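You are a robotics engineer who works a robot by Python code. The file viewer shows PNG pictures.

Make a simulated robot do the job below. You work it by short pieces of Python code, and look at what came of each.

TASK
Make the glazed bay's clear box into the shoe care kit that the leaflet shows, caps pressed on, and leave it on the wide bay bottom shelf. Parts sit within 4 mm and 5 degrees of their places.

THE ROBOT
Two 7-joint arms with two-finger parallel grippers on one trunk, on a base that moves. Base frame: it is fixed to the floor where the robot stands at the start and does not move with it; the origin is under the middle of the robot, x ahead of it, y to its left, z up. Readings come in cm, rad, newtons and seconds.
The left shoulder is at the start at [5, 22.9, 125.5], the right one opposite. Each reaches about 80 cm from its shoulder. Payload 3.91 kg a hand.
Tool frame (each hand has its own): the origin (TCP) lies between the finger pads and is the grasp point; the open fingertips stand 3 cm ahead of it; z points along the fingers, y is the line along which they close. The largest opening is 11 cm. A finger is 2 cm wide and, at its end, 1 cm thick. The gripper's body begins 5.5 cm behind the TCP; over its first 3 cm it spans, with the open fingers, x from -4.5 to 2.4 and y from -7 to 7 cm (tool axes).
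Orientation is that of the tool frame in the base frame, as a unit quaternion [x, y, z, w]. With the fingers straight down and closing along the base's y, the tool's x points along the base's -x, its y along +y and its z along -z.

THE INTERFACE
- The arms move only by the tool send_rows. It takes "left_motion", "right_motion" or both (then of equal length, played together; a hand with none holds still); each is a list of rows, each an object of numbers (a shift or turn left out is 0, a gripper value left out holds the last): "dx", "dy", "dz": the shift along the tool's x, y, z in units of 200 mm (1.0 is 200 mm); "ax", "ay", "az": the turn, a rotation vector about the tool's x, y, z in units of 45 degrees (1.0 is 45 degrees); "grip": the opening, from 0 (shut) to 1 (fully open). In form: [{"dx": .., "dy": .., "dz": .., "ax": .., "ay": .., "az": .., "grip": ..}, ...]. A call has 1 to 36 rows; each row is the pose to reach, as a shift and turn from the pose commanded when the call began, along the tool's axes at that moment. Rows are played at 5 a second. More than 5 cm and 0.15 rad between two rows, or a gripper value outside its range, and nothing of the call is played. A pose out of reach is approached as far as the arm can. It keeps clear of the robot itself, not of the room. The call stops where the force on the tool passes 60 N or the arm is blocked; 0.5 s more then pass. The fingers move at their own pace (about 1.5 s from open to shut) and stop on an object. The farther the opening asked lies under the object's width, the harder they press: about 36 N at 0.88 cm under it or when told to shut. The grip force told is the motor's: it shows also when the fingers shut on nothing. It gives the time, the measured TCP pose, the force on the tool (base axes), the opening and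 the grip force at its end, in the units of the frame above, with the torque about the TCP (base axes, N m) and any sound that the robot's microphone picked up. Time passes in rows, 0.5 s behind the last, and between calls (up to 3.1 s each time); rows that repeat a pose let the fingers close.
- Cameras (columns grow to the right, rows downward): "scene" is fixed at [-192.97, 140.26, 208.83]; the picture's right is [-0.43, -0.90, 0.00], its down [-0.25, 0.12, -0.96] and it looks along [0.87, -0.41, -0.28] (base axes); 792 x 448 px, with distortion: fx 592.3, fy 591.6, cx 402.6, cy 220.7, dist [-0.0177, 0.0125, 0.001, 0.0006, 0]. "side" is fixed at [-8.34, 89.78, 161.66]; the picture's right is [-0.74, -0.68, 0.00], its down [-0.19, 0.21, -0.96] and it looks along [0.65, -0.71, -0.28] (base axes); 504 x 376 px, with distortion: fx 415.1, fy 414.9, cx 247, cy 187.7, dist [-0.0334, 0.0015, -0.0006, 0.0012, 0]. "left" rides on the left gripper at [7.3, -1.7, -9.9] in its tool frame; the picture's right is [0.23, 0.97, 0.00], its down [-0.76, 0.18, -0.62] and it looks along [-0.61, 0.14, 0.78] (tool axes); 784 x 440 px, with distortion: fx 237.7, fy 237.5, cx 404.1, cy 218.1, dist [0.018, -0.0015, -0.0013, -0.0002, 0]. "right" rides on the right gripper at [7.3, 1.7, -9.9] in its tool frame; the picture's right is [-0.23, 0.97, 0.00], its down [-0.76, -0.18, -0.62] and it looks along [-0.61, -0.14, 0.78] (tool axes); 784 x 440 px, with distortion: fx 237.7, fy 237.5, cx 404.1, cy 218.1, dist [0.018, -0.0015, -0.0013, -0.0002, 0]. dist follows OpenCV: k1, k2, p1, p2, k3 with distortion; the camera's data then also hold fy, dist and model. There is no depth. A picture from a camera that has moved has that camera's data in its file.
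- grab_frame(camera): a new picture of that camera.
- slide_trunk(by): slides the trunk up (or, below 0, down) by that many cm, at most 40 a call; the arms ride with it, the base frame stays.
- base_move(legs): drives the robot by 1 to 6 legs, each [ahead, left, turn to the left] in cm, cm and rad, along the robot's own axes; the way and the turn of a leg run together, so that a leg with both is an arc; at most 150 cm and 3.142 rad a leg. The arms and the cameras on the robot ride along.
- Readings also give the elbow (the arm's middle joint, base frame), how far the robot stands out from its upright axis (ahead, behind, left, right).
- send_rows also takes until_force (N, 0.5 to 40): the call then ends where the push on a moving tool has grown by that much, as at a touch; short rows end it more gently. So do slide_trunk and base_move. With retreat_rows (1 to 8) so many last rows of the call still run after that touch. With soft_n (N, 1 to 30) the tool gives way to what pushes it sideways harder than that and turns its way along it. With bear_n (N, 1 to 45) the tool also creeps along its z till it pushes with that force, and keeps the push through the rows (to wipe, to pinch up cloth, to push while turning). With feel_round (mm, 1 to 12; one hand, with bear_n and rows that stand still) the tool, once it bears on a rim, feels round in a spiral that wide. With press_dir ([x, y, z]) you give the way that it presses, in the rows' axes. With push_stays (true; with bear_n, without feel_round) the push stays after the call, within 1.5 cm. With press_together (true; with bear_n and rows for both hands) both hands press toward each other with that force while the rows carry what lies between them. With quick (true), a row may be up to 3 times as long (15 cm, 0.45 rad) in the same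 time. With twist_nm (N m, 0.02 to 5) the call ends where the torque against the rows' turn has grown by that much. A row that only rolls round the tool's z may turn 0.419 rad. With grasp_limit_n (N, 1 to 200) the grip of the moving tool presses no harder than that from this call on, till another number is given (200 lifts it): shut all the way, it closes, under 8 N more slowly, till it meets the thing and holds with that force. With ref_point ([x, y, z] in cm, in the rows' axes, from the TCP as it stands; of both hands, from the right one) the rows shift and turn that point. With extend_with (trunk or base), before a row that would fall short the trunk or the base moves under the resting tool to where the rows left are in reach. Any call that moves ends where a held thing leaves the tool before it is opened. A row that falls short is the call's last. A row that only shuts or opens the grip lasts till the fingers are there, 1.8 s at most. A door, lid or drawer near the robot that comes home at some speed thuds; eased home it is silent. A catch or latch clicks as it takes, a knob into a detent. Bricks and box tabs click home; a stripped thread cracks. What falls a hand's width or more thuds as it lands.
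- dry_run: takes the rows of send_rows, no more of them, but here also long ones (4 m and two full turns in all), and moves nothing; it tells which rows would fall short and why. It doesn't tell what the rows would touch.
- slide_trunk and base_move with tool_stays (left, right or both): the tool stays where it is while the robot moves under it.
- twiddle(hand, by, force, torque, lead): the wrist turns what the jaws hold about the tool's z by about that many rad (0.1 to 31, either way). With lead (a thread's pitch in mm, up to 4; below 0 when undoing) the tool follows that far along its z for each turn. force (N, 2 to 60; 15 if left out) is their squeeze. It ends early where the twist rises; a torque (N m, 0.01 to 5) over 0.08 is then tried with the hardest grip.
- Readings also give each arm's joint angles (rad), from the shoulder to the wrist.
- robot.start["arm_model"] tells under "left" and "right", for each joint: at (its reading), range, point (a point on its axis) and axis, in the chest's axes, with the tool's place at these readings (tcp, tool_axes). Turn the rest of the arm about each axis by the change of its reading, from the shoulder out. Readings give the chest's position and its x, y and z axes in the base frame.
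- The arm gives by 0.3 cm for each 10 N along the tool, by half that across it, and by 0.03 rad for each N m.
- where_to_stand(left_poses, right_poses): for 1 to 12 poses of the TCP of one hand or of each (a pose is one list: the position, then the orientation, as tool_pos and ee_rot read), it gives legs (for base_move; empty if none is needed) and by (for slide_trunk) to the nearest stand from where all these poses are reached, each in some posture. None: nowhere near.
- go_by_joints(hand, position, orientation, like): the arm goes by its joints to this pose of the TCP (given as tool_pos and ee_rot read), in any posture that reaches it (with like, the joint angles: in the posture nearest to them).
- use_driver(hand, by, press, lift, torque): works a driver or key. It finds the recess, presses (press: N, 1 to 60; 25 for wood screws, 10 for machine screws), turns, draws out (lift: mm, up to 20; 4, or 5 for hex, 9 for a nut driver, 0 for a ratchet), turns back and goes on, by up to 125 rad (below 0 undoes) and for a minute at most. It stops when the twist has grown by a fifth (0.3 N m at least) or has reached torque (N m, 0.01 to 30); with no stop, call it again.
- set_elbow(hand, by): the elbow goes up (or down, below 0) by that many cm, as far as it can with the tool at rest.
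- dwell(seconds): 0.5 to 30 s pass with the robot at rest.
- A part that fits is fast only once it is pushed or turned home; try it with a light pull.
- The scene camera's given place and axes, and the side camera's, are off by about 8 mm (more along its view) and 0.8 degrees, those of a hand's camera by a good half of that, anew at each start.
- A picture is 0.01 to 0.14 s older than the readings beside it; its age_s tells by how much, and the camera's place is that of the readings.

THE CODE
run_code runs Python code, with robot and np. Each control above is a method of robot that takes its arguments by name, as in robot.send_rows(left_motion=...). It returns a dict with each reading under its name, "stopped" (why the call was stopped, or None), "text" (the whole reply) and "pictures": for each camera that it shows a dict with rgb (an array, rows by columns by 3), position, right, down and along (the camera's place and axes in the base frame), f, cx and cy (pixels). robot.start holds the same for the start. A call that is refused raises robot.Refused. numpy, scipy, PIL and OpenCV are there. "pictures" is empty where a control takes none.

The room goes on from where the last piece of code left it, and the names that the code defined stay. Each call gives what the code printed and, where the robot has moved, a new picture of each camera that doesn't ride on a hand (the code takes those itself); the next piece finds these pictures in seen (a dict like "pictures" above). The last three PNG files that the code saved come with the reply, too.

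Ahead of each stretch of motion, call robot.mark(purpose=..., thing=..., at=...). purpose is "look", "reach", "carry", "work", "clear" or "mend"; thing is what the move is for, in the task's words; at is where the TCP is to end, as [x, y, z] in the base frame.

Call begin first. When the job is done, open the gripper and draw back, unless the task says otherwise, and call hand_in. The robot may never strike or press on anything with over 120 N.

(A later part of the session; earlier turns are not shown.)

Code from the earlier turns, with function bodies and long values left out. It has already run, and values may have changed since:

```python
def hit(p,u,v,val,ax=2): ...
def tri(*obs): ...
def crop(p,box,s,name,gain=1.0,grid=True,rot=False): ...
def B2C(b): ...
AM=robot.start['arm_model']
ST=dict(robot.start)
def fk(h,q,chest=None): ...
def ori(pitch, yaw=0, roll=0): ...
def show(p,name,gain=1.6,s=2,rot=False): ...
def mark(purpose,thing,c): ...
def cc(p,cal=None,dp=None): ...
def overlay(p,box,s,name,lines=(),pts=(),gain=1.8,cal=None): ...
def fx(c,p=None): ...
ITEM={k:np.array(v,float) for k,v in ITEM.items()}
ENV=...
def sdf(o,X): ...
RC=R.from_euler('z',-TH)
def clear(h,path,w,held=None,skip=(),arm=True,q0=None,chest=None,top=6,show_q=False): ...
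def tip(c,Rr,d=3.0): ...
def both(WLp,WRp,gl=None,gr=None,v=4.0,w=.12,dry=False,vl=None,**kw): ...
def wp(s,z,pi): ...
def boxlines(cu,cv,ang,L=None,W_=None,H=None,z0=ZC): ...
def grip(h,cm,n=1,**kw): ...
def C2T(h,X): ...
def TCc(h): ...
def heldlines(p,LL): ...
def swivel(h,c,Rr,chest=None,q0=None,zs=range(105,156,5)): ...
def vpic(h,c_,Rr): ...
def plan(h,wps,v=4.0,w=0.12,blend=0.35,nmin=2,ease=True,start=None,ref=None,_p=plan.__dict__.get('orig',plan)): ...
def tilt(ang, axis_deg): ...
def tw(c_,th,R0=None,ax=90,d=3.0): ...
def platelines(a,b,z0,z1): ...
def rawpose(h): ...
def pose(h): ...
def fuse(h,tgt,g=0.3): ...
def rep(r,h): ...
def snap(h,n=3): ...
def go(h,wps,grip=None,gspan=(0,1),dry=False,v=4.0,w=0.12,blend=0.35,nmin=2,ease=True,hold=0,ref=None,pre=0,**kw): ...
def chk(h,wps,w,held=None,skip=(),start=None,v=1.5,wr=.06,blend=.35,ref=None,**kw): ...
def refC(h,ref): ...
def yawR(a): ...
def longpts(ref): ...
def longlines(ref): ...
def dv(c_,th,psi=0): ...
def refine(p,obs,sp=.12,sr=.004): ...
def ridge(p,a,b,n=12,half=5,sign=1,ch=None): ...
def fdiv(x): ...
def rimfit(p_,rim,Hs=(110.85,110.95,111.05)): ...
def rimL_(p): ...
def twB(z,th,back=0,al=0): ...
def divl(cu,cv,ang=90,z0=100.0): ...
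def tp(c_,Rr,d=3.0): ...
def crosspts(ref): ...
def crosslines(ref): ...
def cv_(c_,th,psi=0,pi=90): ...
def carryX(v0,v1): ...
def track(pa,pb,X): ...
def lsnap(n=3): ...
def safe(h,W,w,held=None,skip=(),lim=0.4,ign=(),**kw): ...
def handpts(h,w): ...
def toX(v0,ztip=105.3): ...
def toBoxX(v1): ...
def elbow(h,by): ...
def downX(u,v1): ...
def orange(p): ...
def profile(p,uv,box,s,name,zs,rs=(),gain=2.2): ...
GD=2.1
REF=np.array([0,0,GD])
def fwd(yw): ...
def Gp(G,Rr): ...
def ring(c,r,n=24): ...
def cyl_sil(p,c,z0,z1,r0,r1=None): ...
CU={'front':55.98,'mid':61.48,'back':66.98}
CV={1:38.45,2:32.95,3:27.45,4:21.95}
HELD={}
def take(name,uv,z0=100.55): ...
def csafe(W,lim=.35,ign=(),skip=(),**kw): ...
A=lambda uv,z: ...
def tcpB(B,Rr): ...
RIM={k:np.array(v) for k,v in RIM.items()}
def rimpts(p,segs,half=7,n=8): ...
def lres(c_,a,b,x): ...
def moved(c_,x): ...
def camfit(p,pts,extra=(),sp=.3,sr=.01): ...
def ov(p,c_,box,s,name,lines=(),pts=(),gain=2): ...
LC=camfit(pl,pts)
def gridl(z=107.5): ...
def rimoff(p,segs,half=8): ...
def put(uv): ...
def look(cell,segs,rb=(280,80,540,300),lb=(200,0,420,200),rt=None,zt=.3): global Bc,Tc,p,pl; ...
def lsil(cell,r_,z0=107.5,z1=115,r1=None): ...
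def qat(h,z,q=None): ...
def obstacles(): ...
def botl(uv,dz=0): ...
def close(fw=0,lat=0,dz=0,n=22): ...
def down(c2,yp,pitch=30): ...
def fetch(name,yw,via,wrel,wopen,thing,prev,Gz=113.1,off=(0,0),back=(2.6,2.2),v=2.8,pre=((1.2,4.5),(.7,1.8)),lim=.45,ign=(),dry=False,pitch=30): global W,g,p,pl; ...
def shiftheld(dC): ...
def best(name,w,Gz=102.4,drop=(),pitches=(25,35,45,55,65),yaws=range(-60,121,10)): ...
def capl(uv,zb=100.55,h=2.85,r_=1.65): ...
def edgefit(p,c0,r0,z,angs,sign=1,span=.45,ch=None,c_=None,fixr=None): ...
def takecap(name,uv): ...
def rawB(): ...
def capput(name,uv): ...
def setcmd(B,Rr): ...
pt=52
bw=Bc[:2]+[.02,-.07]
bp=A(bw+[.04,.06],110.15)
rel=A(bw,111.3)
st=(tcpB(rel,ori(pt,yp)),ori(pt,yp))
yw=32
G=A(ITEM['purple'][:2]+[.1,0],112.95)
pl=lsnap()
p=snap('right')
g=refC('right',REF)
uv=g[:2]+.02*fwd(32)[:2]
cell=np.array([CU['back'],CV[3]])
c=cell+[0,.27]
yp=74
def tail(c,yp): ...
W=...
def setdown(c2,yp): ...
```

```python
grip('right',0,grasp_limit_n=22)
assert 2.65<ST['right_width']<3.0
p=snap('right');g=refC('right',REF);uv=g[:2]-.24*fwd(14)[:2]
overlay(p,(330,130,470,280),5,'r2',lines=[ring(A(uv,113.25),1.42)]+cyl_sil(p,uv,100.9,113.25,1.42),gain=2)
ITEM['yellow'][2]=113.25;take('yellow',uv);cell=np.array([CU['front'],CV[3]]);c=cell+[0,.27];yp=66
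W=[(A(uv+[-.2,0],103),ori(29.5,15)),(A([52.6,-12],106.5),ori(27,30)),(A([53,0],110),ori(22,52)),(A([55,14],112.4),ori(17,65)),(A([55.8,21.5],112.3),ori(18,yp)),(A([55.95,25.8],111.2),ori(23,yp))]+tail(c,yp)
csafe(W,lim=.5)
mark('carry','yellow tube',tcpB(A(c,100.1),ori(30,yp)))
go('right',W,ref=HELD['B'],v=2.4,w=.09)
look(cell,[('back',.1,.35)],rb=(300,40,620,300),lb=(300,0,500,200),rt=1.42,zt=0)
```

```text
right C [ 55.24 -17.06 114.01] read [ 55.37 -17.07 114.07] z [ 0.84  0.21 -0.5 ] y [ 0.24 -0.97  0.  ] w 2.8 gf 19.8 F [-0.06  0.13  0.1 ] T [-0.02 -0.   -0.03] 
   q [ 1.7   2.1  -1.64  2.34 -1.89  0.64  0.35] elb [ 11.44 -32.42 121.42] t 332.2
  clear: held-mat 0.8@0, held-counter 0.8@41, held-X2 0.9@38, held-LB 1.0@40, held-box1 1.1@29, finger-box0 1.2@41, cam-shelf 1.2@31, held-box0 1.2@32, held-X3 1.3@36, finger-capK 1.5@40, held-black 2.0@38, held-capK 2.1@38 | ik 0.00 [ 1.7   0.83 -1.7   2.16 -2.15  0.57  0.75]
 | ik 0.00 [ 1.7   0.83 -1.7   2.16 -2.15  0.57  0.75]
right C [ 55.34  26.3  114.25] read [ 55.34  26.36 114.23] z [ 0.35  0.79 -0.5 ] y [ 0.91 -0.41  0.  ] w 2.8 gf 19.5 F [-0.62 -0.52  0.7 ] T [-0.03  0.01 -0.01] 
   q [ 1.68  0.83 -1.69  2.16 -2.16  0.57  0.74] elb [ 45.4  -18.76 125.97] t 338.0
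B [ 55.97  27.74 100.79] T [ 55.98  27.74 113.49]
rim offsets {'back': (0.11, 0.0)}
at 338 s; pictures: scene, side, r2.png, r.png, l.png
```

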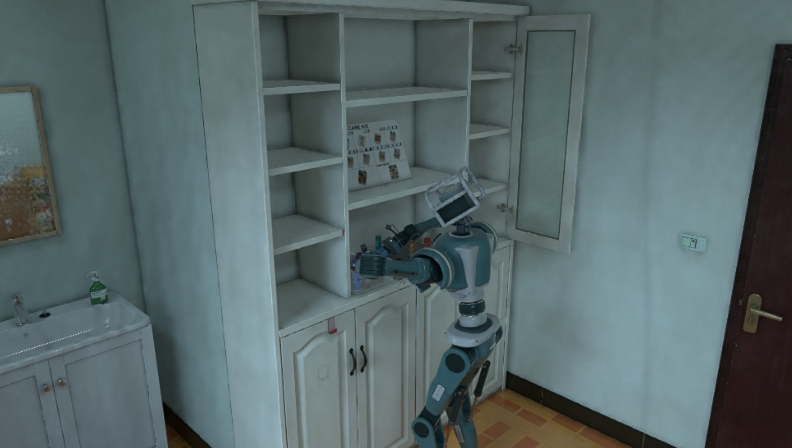

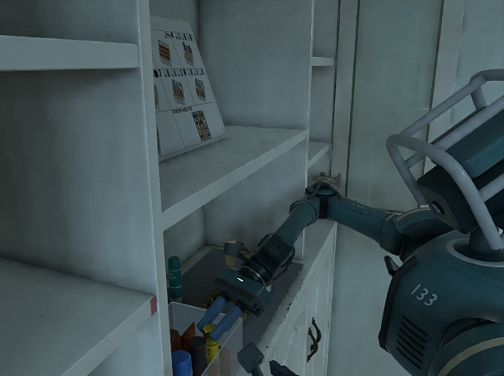

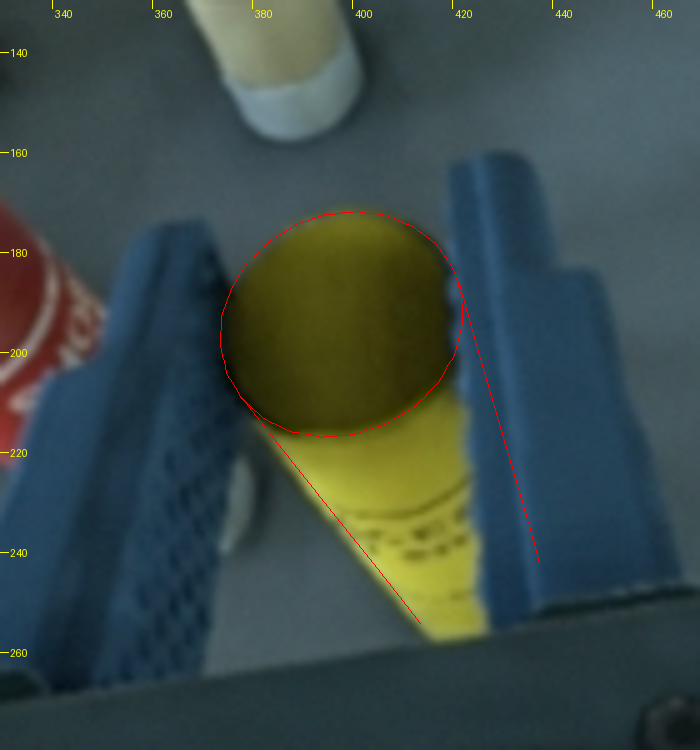

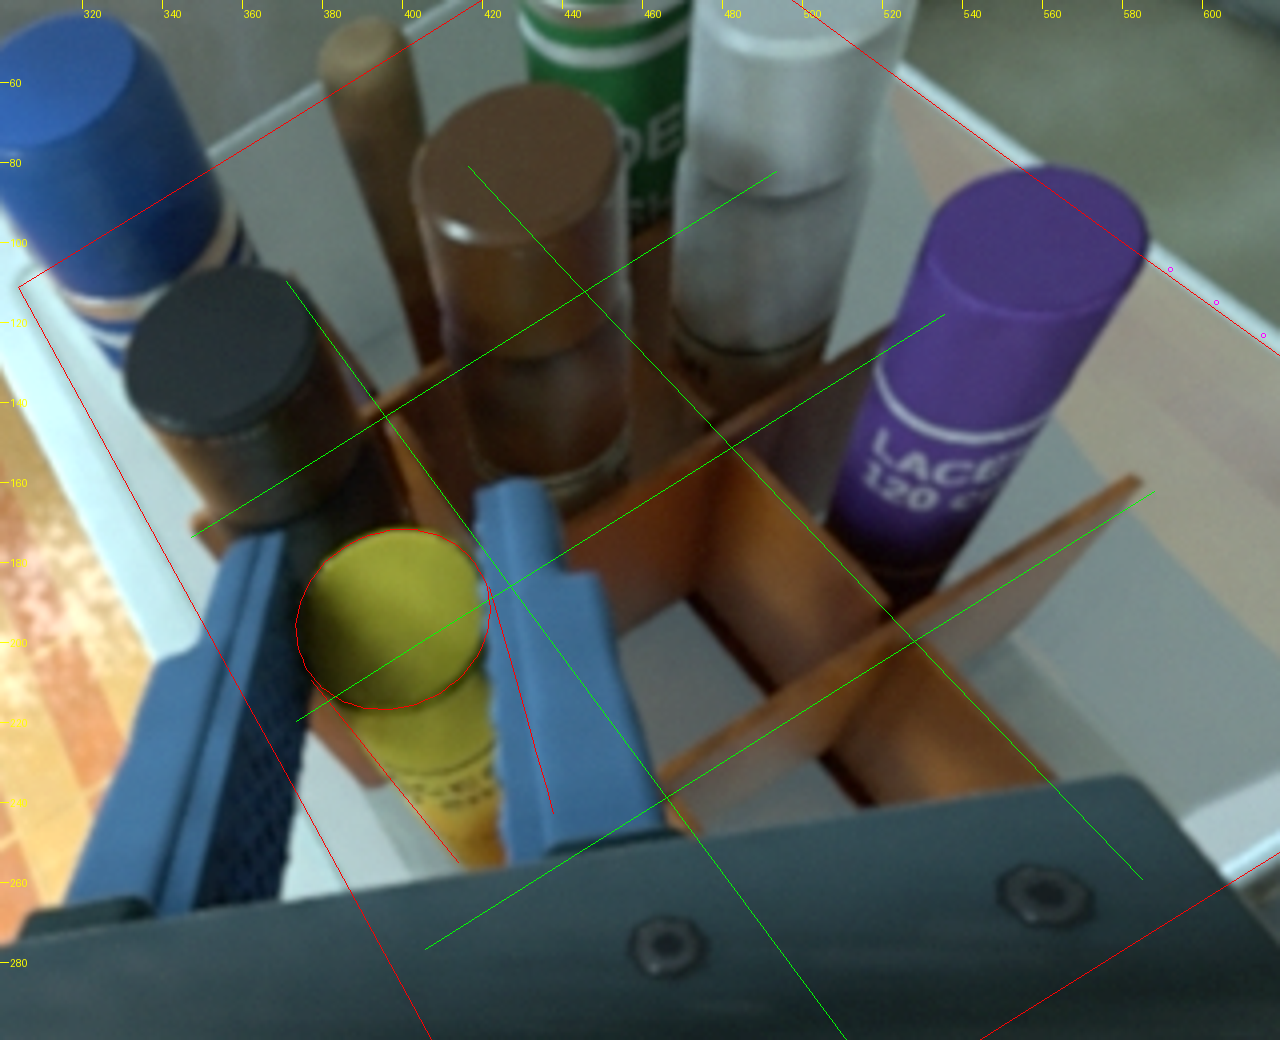

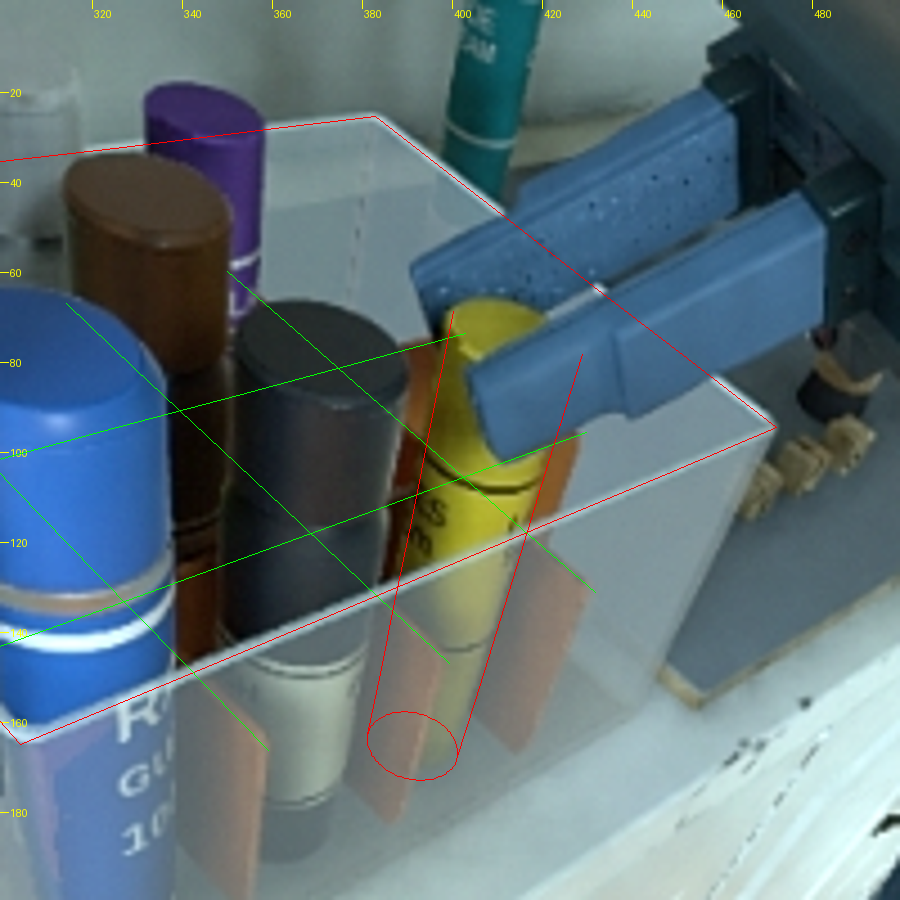

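```python
setdown([56.02,27.70],yp)
put(cell)
best('brush2',3.6,Gz=112.6,drop=('brush2_h',),pitches=(30,),yaws=range(0,101,5))
best('brush2',3.6,Gz=112.6,drop=('brush2_h',),pitches=(36,),yaws=range(0,101,5))
```

```text
right C [ 55.37  26.25 113.7 ] read [ 55.34  26.22 113.7 ] z [ 0.35  0.79 -0.5 ] y [ 0.91 -0.41  0.  ] w 2.8 gf 19.8 F [ 0.6  -0.12  0.7 ] T [-0.01 -0.01  0.01] 
   q [ 1.66  0.83 -1.69  2.15 -2.18  0.57  0.74] elb [ 45.76 -18.81 125.63] t 339.4
  >> stopped in row 4 (right hand): the force on the tool changed by as much as was asked; the commanded pose now lies on the row's line, as far along as the tool got
B [ 56.01  27.69 100.25]
brush2 ('brush2_h',) [(0.67, 30, 0, 'finger-red', 24.0), (0.62, 30, 50, 'finger-red', 34.4), (0.6, 30, 65, 'ctrl-red', 39.2), (0.6, 30, 55, 'ctrl-red', 36.0), (0.57, 30, 60, 'ctrl-red', 37.6), (0.54, 30, 70, 'finger-red', 40.7)]
brush2 ('brush2_h',) [(0.99, 36, 70, 'finger-red', 40.5), (0.99, 36, 50, 'ctrl-red', 34.6), (0.94, 36, 65, 'ctrl-red', 39.0), (0.94, 36, 55, 'ctrl-red', 36.1), (0.92, 36, 60, 'ctrl-red', 37.5), (0.91, 36, 45, 'finger-red', 33.2)]
at 339 s; pictures: scene, side
```

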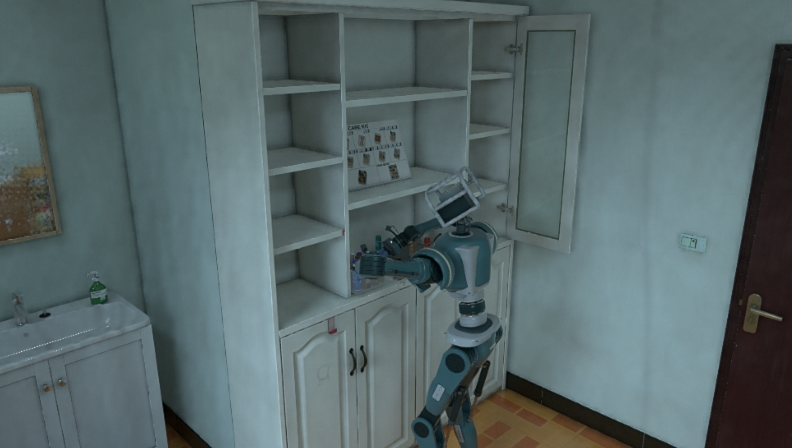

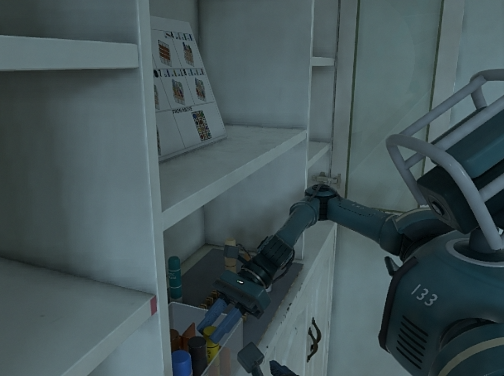

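```python
fetch('brush2',62,[(A([57.5,12],117.3),ori(33,64))],3.7,3.7,'brush','yellow tube',Gz=112.75,back=(2.4,2.2),pre=((-.6,4.6),(-.2,1.8)),v=2.8,lim=.6,ign=('finger-box0',),pitch=36,off=(.1,.1))
overlay(p,(300,100,520,290),5,'r',lines=[ring(A(g,113.2),.95),ring(A(g,103.3),1.55)],gain=2)
ov(pl,LC,(300,0,500,200),5,'l',lines=lsil(cell,1.42,101,112.8)+list(RIM.values()))
```

```text
clear: finger-yellow 0.3@0, finger-box0 0.8@0, finger-capK 2.0@0, ctrl-box1 2.2@0, ctrl-box0 2.2@0, finger-black_n 2.5@0, finger-black_t 2.7@0, finger-black_s 3.0@0, finger-black 3.1@0, rail-box1 3.9@0, rail-box0 3.9@0, finger-box1 4.2@0 | ik 0.00 [ 1.73  0.91 -1.69  2.22 -2.07  0.58  0.69]
 | ik 0.00 [ 1.73  0.91 -1.69  2.22 -2.07  0.58  0.69]
  clear: finger-yellow 0.3@0, finger-brush2 0.8@26, finger-box0 0.9@0, ctrl-red 0.9@27, finger-red 1.4@27, rail-red 1.6@27, finger-capK 2.1@0, ctrl-box1 2.3@0, ctrl-box0 2.3@0, finger-black_n 2.6@0, finger-black_t 2.7@0, finger-black_s 3.1@0 | ik 0.00 [ 1.76  1.62 -1.71  1.92 -0.95  0.86 -0.78]
 | ik 0.00 [ 1.76  1.62 -1.71  1.92 -0.95  0.86 -0.78]
right C [ 55.37  26.25 113.7 ] read [ 55.33  26.22 113.66] z [ 0.35  0.79 -0.5 ] y [ 0.91 -0.41  0.  ] w 3.7 gf 0.1 F [ 0.05  0.41 -0.4 ] T [0.01 0.01 0.  ] 
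   q [ 1.65  0.83 -1.68  2.16 -2.19  0.58  0.75] elb [ 45.25 -18.54 125.29] t 340.0
right C [ 60.56  -5.94 113.96] read [ 60.48  -6.11 113.9 ] z [ 0.38  0.71 -0.59] y [ 0.88 -0.47  0.  ] w 3.7 gf 0.1 F [-0.56  0.21 -0.1 ] T [-0.02  0.02  0.  ] 
   q [ 1.68  1.62 -1.63  1.92 -0.95  0.86 -0.79] elb [ 26.47 -32.6  123.86] t 343.6
[ 61.36  -4.44 112.72]
at 344 s; pictures: scene, side, r.png, l.png
```

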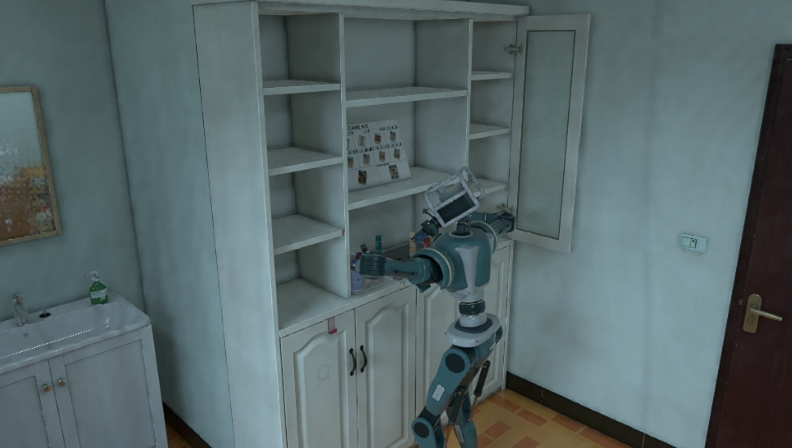

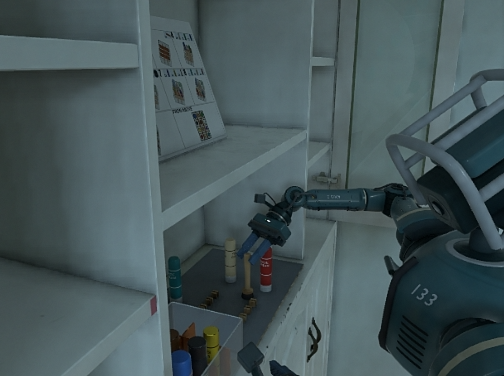

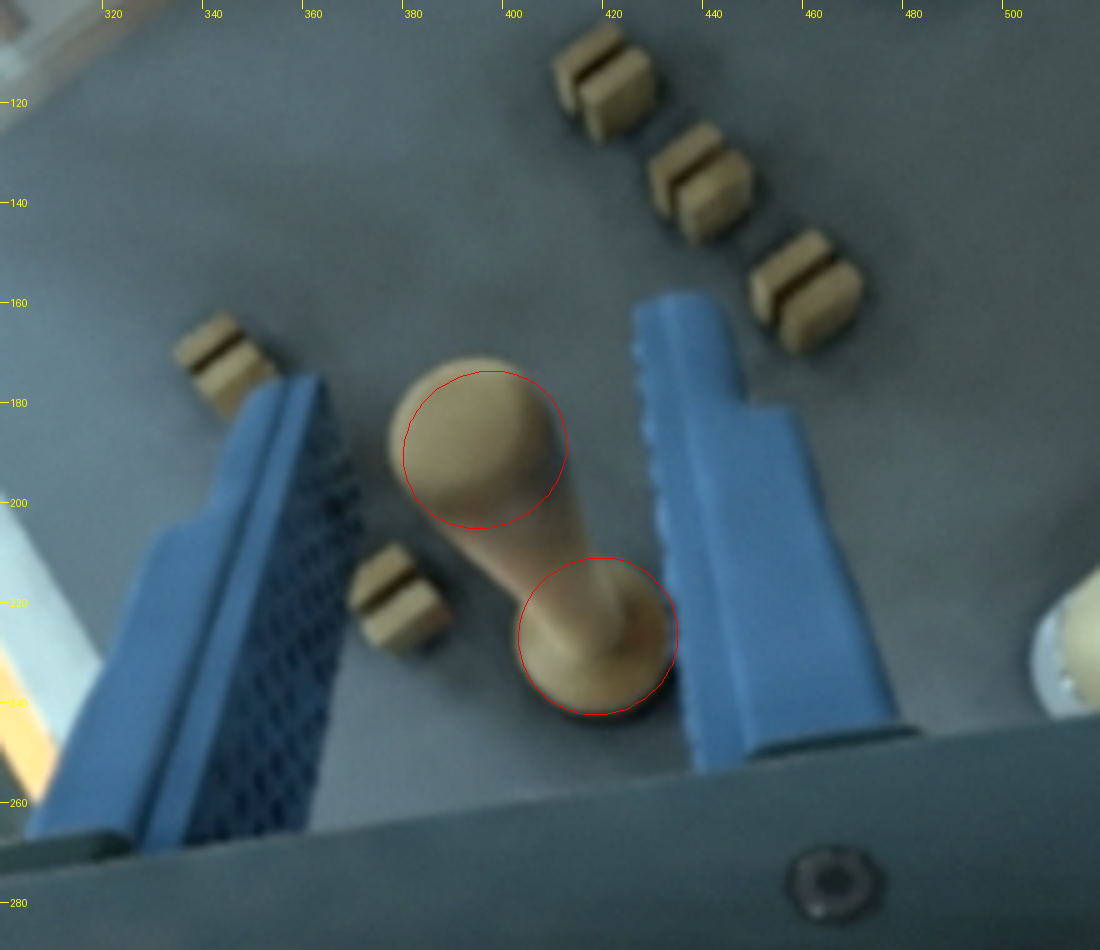

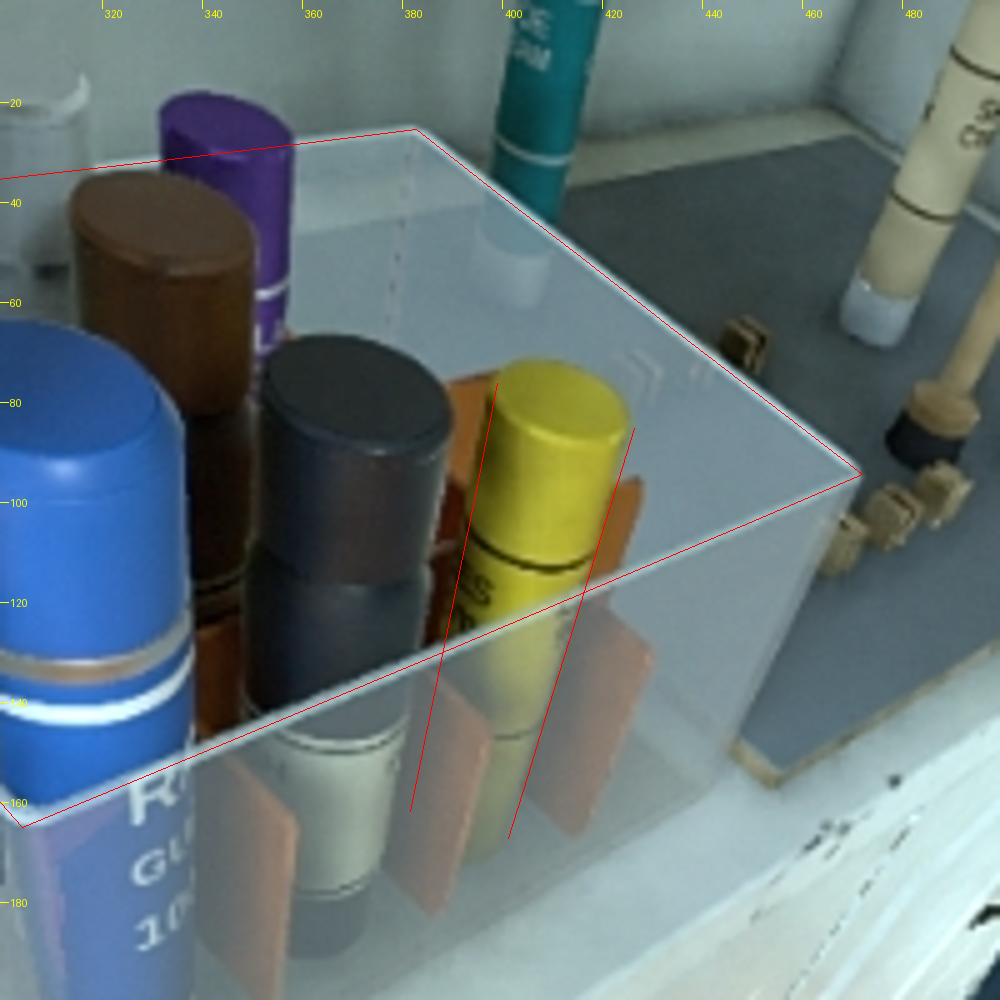

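```python
grip('right',0,grasp_limit_n=24)
assert 1.6<ST['right_width']<2.0
p=snap('right');g=refC('right',REF);uv=g[:2]+.1*fwd(62)[:2]
overlay(p,(330,130,470,280),5,'r2',lines=[ring(A(uv,113.2),.95),ring(A(uv,103.3),1.55)],gain=2)
take('brush2',uv);cell=np.array([CU['mid'],CV[3]]);c=cell+[0,.25];yp=74;pt=36
W=[(A(uv+[.1,.1],104.3),ori(35,62)),(A([61.5,4],109),ori(26,66)),(A([61.5,14],112.6),ori(18,72)),(A([61.5,21.3],112.5),ori(19,yp)),(A([61.5,25.6],111.0),ori(27,yp)),(A(c+[0,-.2],109.2),ori(35.3,yp)),(A(c,106),ori(pt,yp)),(A(c,100.8),ori(pt,yp))]
csafe(W,lim=.5)
mark('carry','brush',tcpB(A(c,100.1),ori(pt,yp)))
go('right',W,ref=HELD['B'],v=2.2,w=.08)
p=snap('right');pl=lsnap();Bc=refC('right',HELD['B']);Tc=refC('right',HELD['T']);print(Bc,Tc)
pts=rimoff(p,[('back',.2,.35)])
ov(p,cc(p),(260,60,560,300),4,'r',lines=[ring(Tc-[0,0,.2],.95),ring(Bc+[0,0,2.75],1.55)]+gridl()+list(RIM.values()),pts=pts)
ov(pl,LC,(300,0,480,160),5,'l',lines=lsil(cell,.62,104.5,113.3,.92)+list(RIM.values()))
```

```text
right C [ 60.56  -5.94 113.96] read [ 60.55  -6.05 114.06] z [ 0.38  0.71 -0.59] y [ 0.88 -0.47  0.  ] w 1.75 gf 21.4 F [-0.92 -0.19  0.6 ] T [-0.01  0.   -0.03] 
   q [ 1.68  1.62 -1.63  1.92 -0.95  0.86 -0.79] elb [ 26.47 -32.6  123.86] t 344.8
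  clear: held-X2 0.7@30, held-LA 0.7@30, held-mat 0.8@0, held-counter 0.8@33, held-X3 1.0@28, held-LB 1.1@28, held-box1 1.1@20, cam-shelf 1.1@23, ctrl-red 1.4@0, held-hold58_-1 1.5@0, finger-yellow 1.5@33, finger-red 1.7@0 | ik 0.00 [ 1.88  0.74 -1.91  1.85 -1.34  0.45 -0.06]
 | ik 0.00 [ 1.88  0.74 -1.91  1.85 -1.34  0.45 -0.06]
right C [ 59.96  -1.03 121.05] read [ 59.91  -1.07 121.07] z [ 0.37  0.8  -0.46] y [ 0.91 -0.42 -0.  ] w 0.0 gf 0.1 F [-0.32  0.01  0.1 ] T [ 0.01 -0.   -0.02] 
   q [ 1.71  1.56 -1.51  1.98 -0.88  0.83 -0.68] elb [ 27.9  -32.01 124.13] t 346.7
  >> stopped in row 8 (right hand): the held thing left the tool; the commanded pose is now the measured one
[ 61.49   2.38 108.04] [ 60.74   0.66 120.77]
rim offsets {'back': (-0.14, 0.02)}
at 347 s; pictures: scene, side, r2.png, r.png, l.png
```

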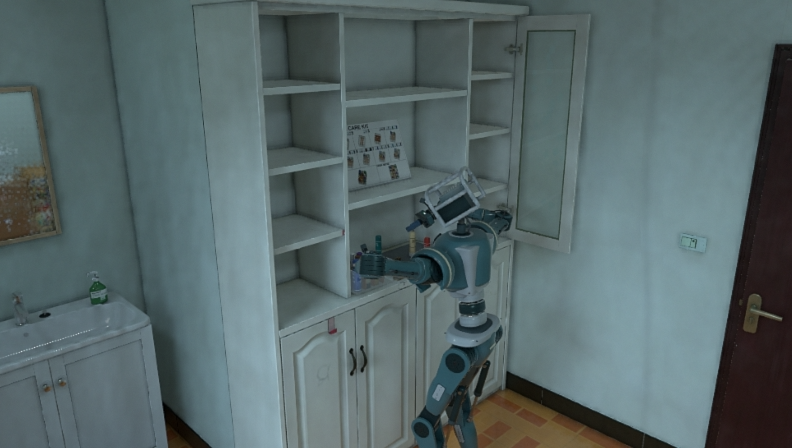

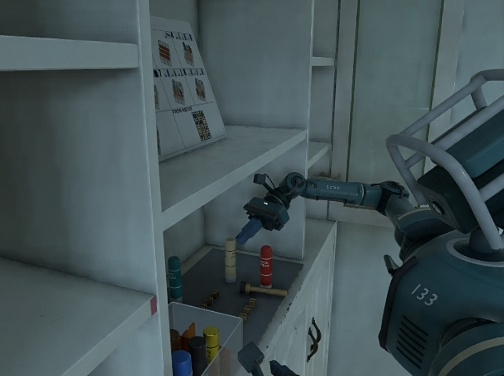

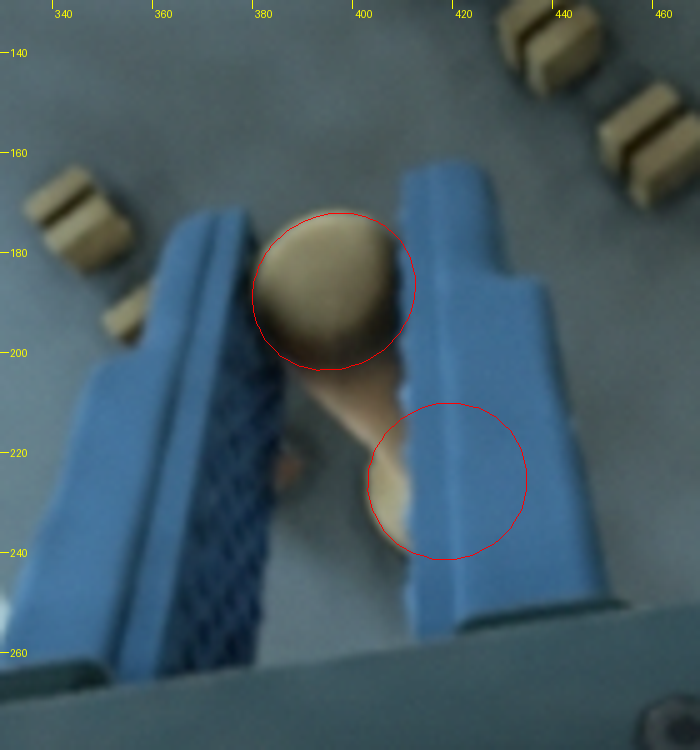

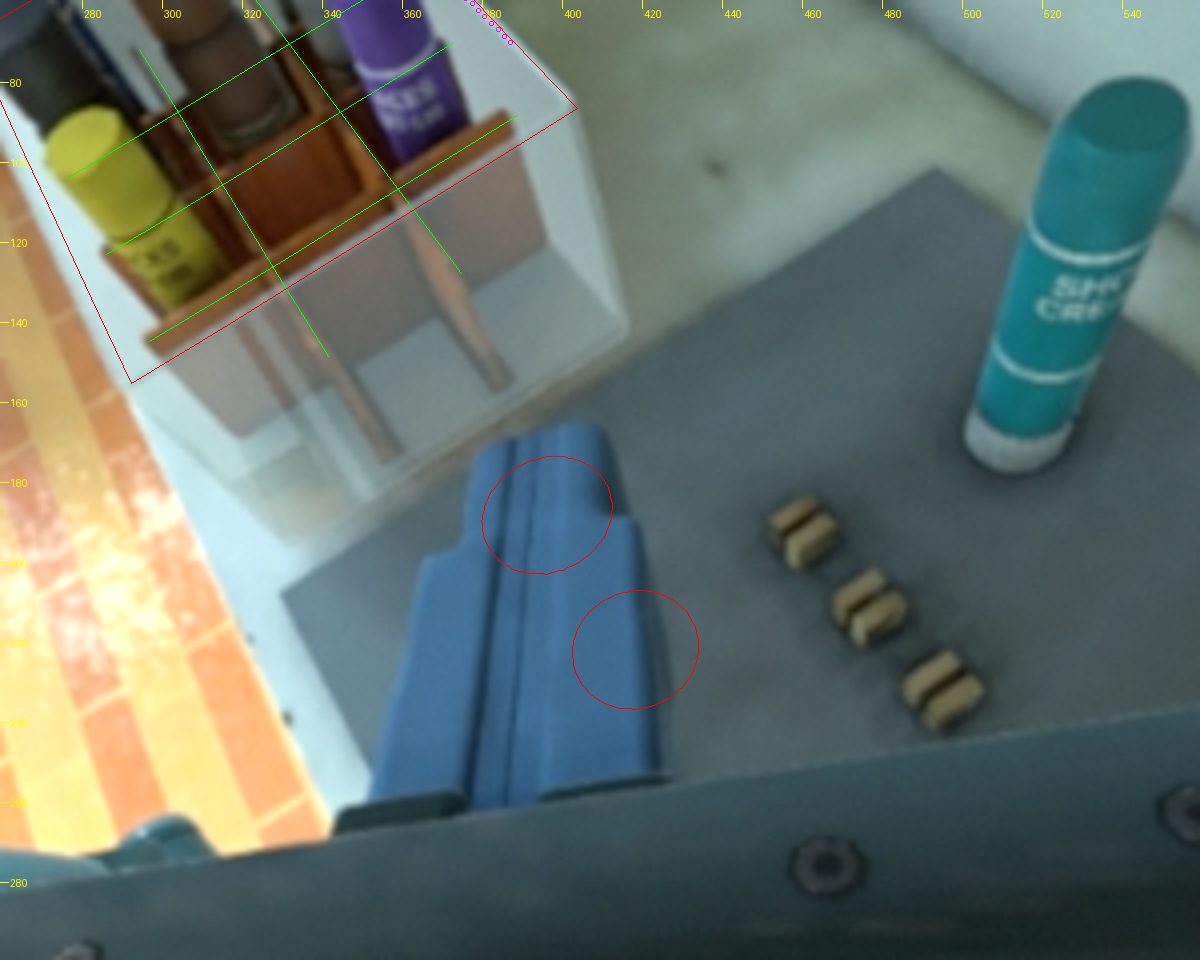

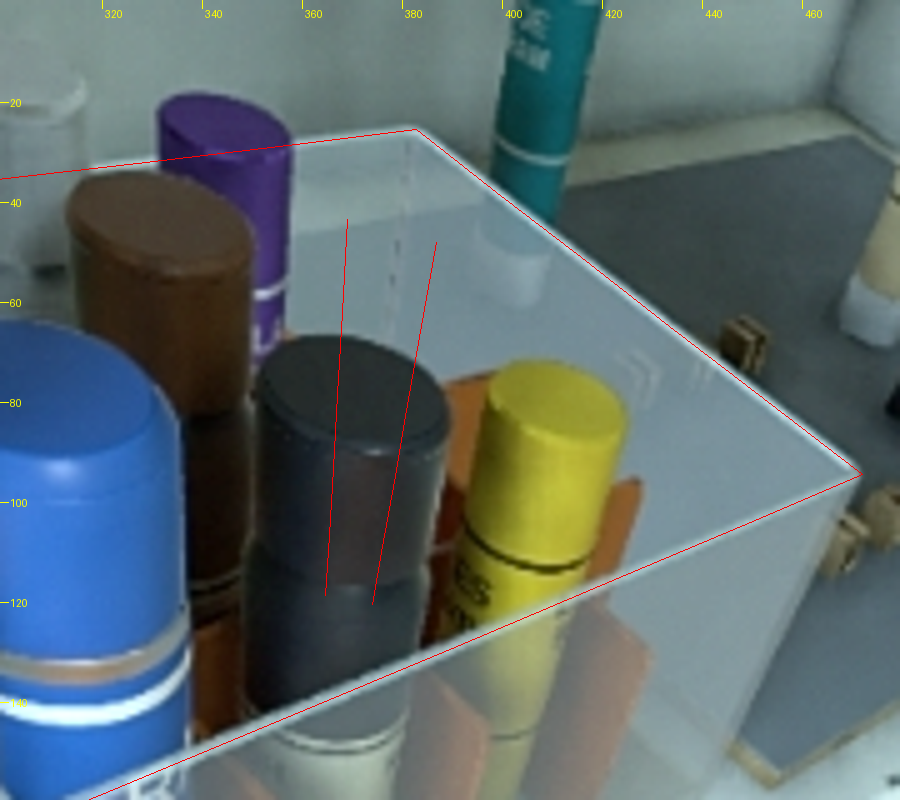

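```python
pl=lsnap(5);s=fx('side');p=snap('right')
crop(pl,(440,0,640,150),6,'l',2);crop(s,(200,230,320,340),9,'s',2.2);show(p,'r',gain=2,s=1.6)
```

```text
at 347 s; pictures: l.png, s.png, r.png
```

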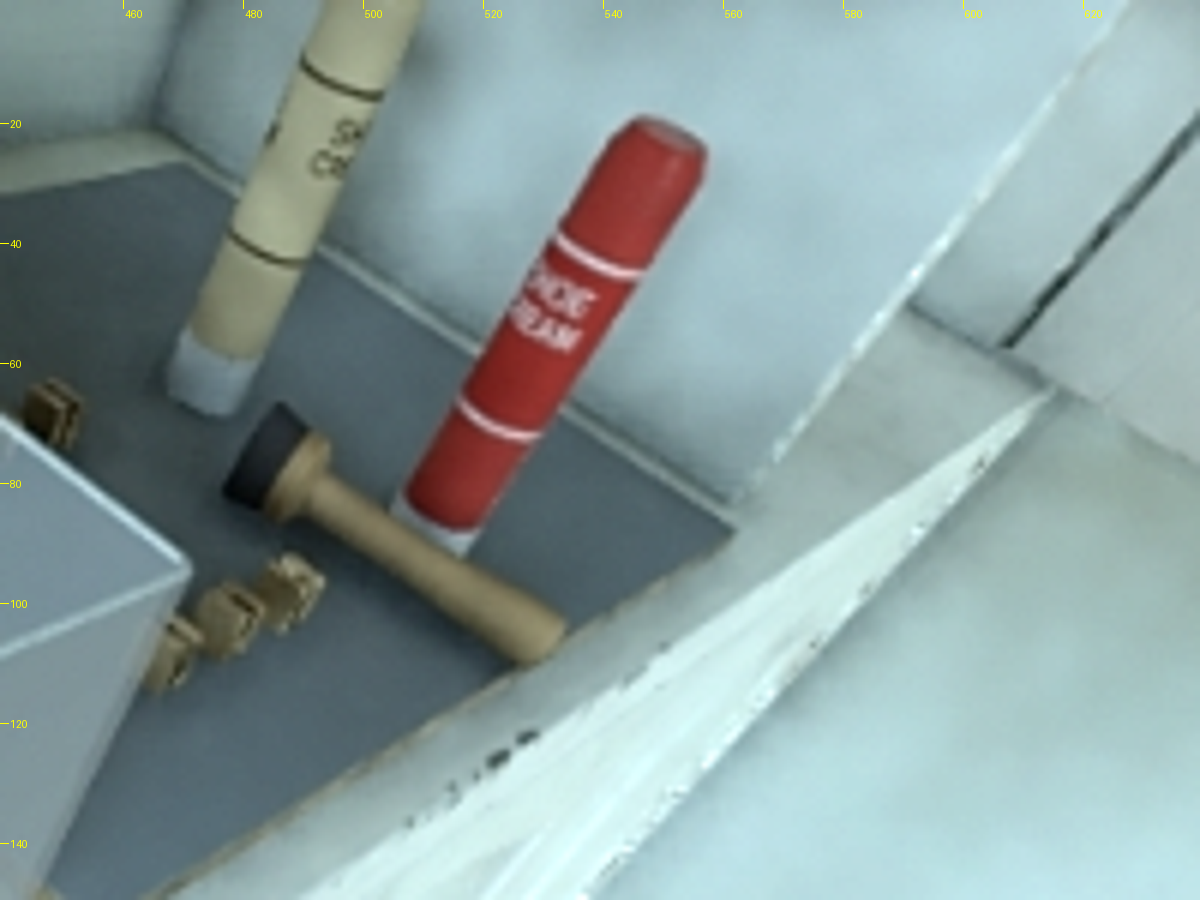

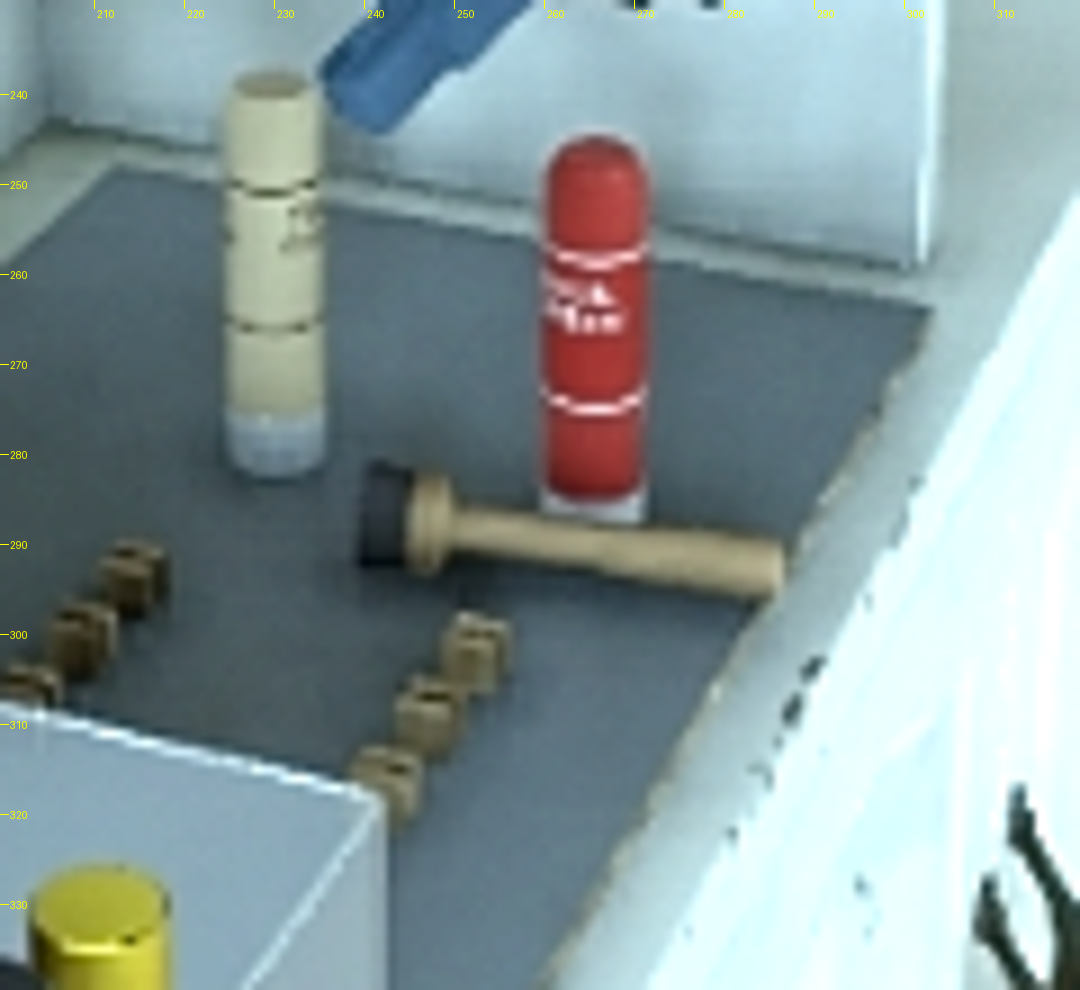

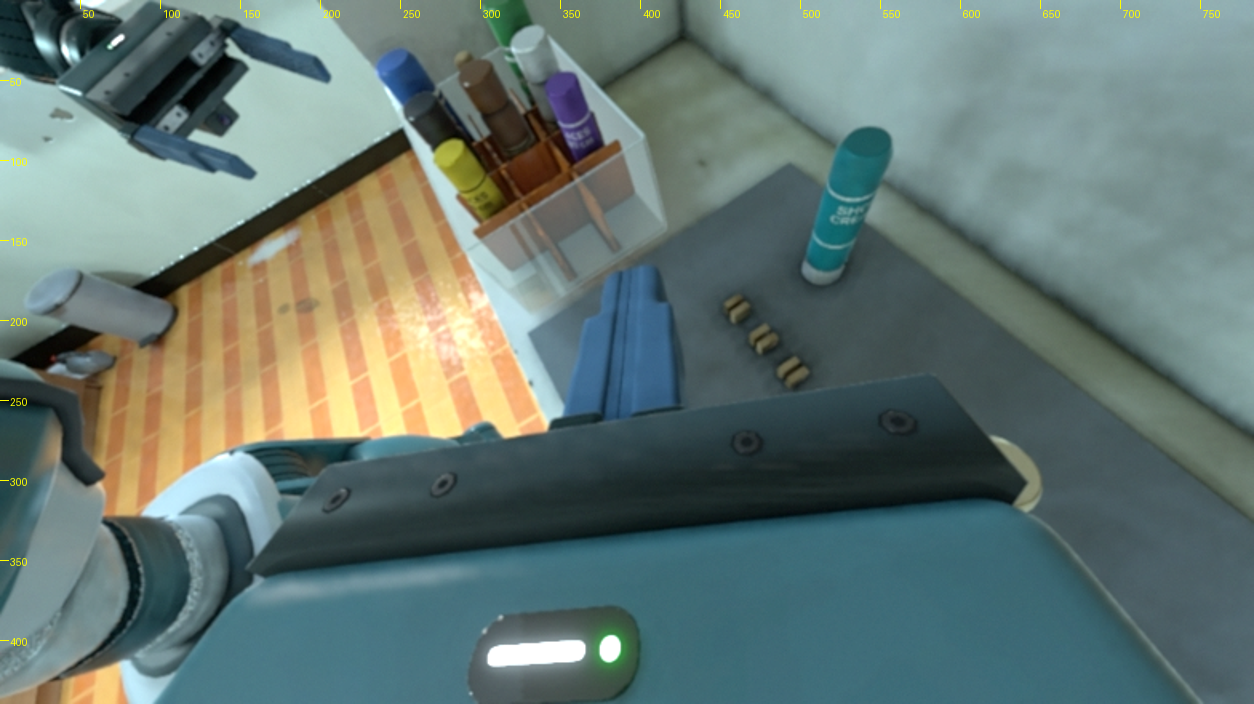

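```python
cs=cc(s)
print('red base',hit(LC,511.5,88,101),hit(cs,265.6,286.5,101),'red top',tri((LC,551,22.5),(cs,265.6,246)))
for nm,a,b,z in(('face',(481.7,75),(239.6,286.5),102.6),('end',(531,106.7),(286.5,292.8),101.9)):
    print(nm,tri((LC,*a),(cs,*b)),hit(LC,*a,z),hit(cs,*b,z))
print(np.array(AM['right']['range']))
G=np.array([54.0,-4.7,102.0])
for sg in(-1,1):
    W=[(A([57,-1],117),ori(40,35,sg*70)),(A([54,-4.5],112),ori(50,8,sg*150)),(G+[0,0,4],ori(52,0,sg*179.9)),(G,ori(52,0,sg*179.9))]
    chk('right',W,4.0,ref=REF,top=6)
```

```text
red base [ 58.98 -12.33 101.  ] [ 58.11 -10.74 101.  ] red top (array([ 58.54, -10.93, 113.39]), array([0.18, 0.18]))
face (array([ 63.89,  -5.42, 102.59]), array([0.08, 0.08])) [ 63.96  -5.36 102.6 ] [ 63.81  -5.45 102.6 ]
end (array([ 51.96,  -9.57, 101.26]), array([0.38, 0.38])) [ 52.07  -8.38 101.9 ] [ 51.25  -8.32 101.9 ]
[[-1.15  2.97]
 [-0.4   2.57]
 [-2.57  2.57]
 [ 0.03  2.51]
 [-2.86  2.86]
 [-2.01  2.01]
 [-3.    3.  ]]
  clear: finger-mat 0.2@47, finger-counter 0.7@47, finger-hold58_-1 1.6@47, finger-red 2.0@45, finger-hold58_2 3.5@47, cam-shelf 3.8@2 | ik 1.22 [ 0.9   1.51 -1.12  2.48 -2.39  1.26 -1.82]
  clear: finger-mat 0.2@70, finger-counter 0.7@70, finger-hold58_-1 1.6@70, finger-red 1.9@63, finger-hold58_2 3.5@70, cam-shelf 4.1@0 | ik 11.63 [ 2.82  2.54 -2.54  2.36 -2.16  1.43  2.97]
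at 347 s; pictures: none, as the robot has not moved
```

```python
G=np.array([54.0,-6.9,102.0]);yb=15;ph=52
ENV['lying']=('box',np.array([57.5,-6.0,102.3]),np.array([6.3,1.2,1.5]),np.radians(15))
P0=G+[-.5,0,7.5]
W=[(A([57,-1.5],119),ori(36,45,-65)),(A([54.3,-5.5],117),ori(48,22,-150)),(A(P0,113.5),ori(ph,yb,-179.9)),(P0,ori(ph,yb,-179.9))]
q1=chk('right',W,3.4,ref=REF,top=8)
go('right',W,ref=REF,v=2.5,w=.13,dry=True)
q2=chk('right',[(G,ori(ph,yb,-179.9))],3.4,ref=REF,top=6,q0=q1,start=(Gp(*W[-1]),W[-1][1]),skip=('lying',))
print(B2C(fk('right',q1,None)[2][3]),B2C(fk('right',q2,None)[2][3]))
```

```text
clear: finger-red 1.1@47, cam-shelf 3.5@4, finger-lying 4.4@49, wrist-shelf 4.9@5, rail-red 5.9@49, ctrl-red 6.1@49, flange-shelf 6.1@6, forearm-shelf 6.3@3 | ik 0.15 [ 1.58  1.76 -1.47  2.48 -1.92  1.13 -2.38]
24 every row is in reach
  clear: finger-mat 0.2@6, finger-red 0.7@6, finger-counter 0.7@6, finger-hold58_-1 2.9@6, ctrl-red 3.2@6, rail-red 4.4@6 | ik 0.16 [ 1.36  1.73 -1.6   2.46 -2.26  0.92 -2.23]
[ 21.79 -33.25 123.92] [ 22.8  -33.14 124.33]
at 347 s; pictures: scene, side
```

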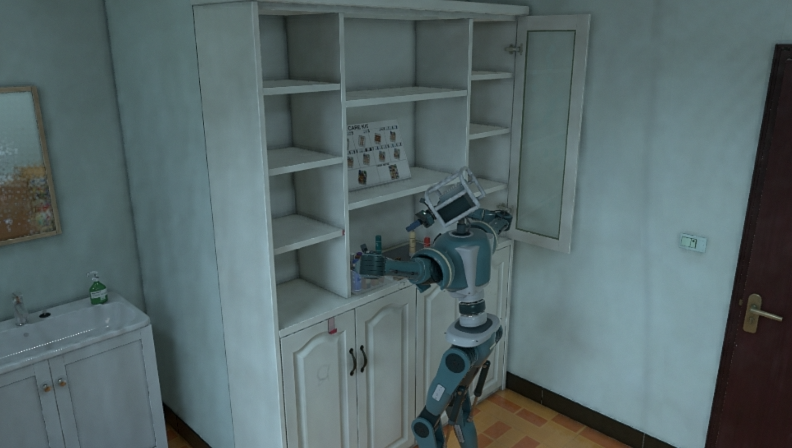

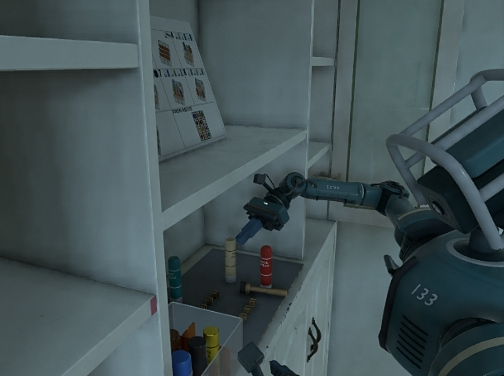

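```python
P0=G+[-.6,0,7.5];RL=-179.9
W=[(A([57,-1.5],119),ori(36,45,-65)),(A([54.3,-5.3],117),ori(52,22,-150)),(A(P0+[0,.3,0],113.5),ori(57,yb,RL)),(P0,ori(56,yb,RL))]
safe('right',W,3.4,ref=REF,lim=.8)
mark('mend','brush',Gp(*W[-1]))
go('right',W,ref=REF,v=2.5,w=.14,grip=3.4,gspan=(.1,1))
p=snap('right');pl=lsnap();pb1=p
show(p,'r',gain=2,s=1.8,rot=False)
crop(pl,(440,0,640,150),5,'l',2)
```

```text
clear: finger-red 1.2@49, cam-shelf 3.5@4, finger-lying 4.4@49, wrist-shelf 4.9@5, rail-red 5.6@49, ctrl-red 5.9@49, flange-shelf 6.1@6, forearm-shelf 6.3@3, rail-shelf 7.7@15, finger-mat 7.7@49, finger-hold58_-1 8.0@49, finger-counter 8.2@49 | ik 0.00 [ 1.66  1.72 -1.51  2.46 -1.85  1.22 -2.4 ]
 | ik 0.00 [ 1.66  1.72 -1.51  2.46 -1.85  1.22 -2.4 ]
right C [ 52.27  -7.2  111.29] read [ 52.27  -7.2  111.41] z [ 0.54  0.14 -0.83] y [-0.26  0.97  0.  ] w 3.37 gf 0.1 F [0.07 0.19 0.2 ] T [ 0.02 -0.02  0.03] 
   q [ 1.54  1.71 -1.37  2.45 -1.83  1.24 -2.39] elb [ 23.62 -33.08 123.87] t 351.6
at 352 s; pictures: scene, side, r.png, l.png
```

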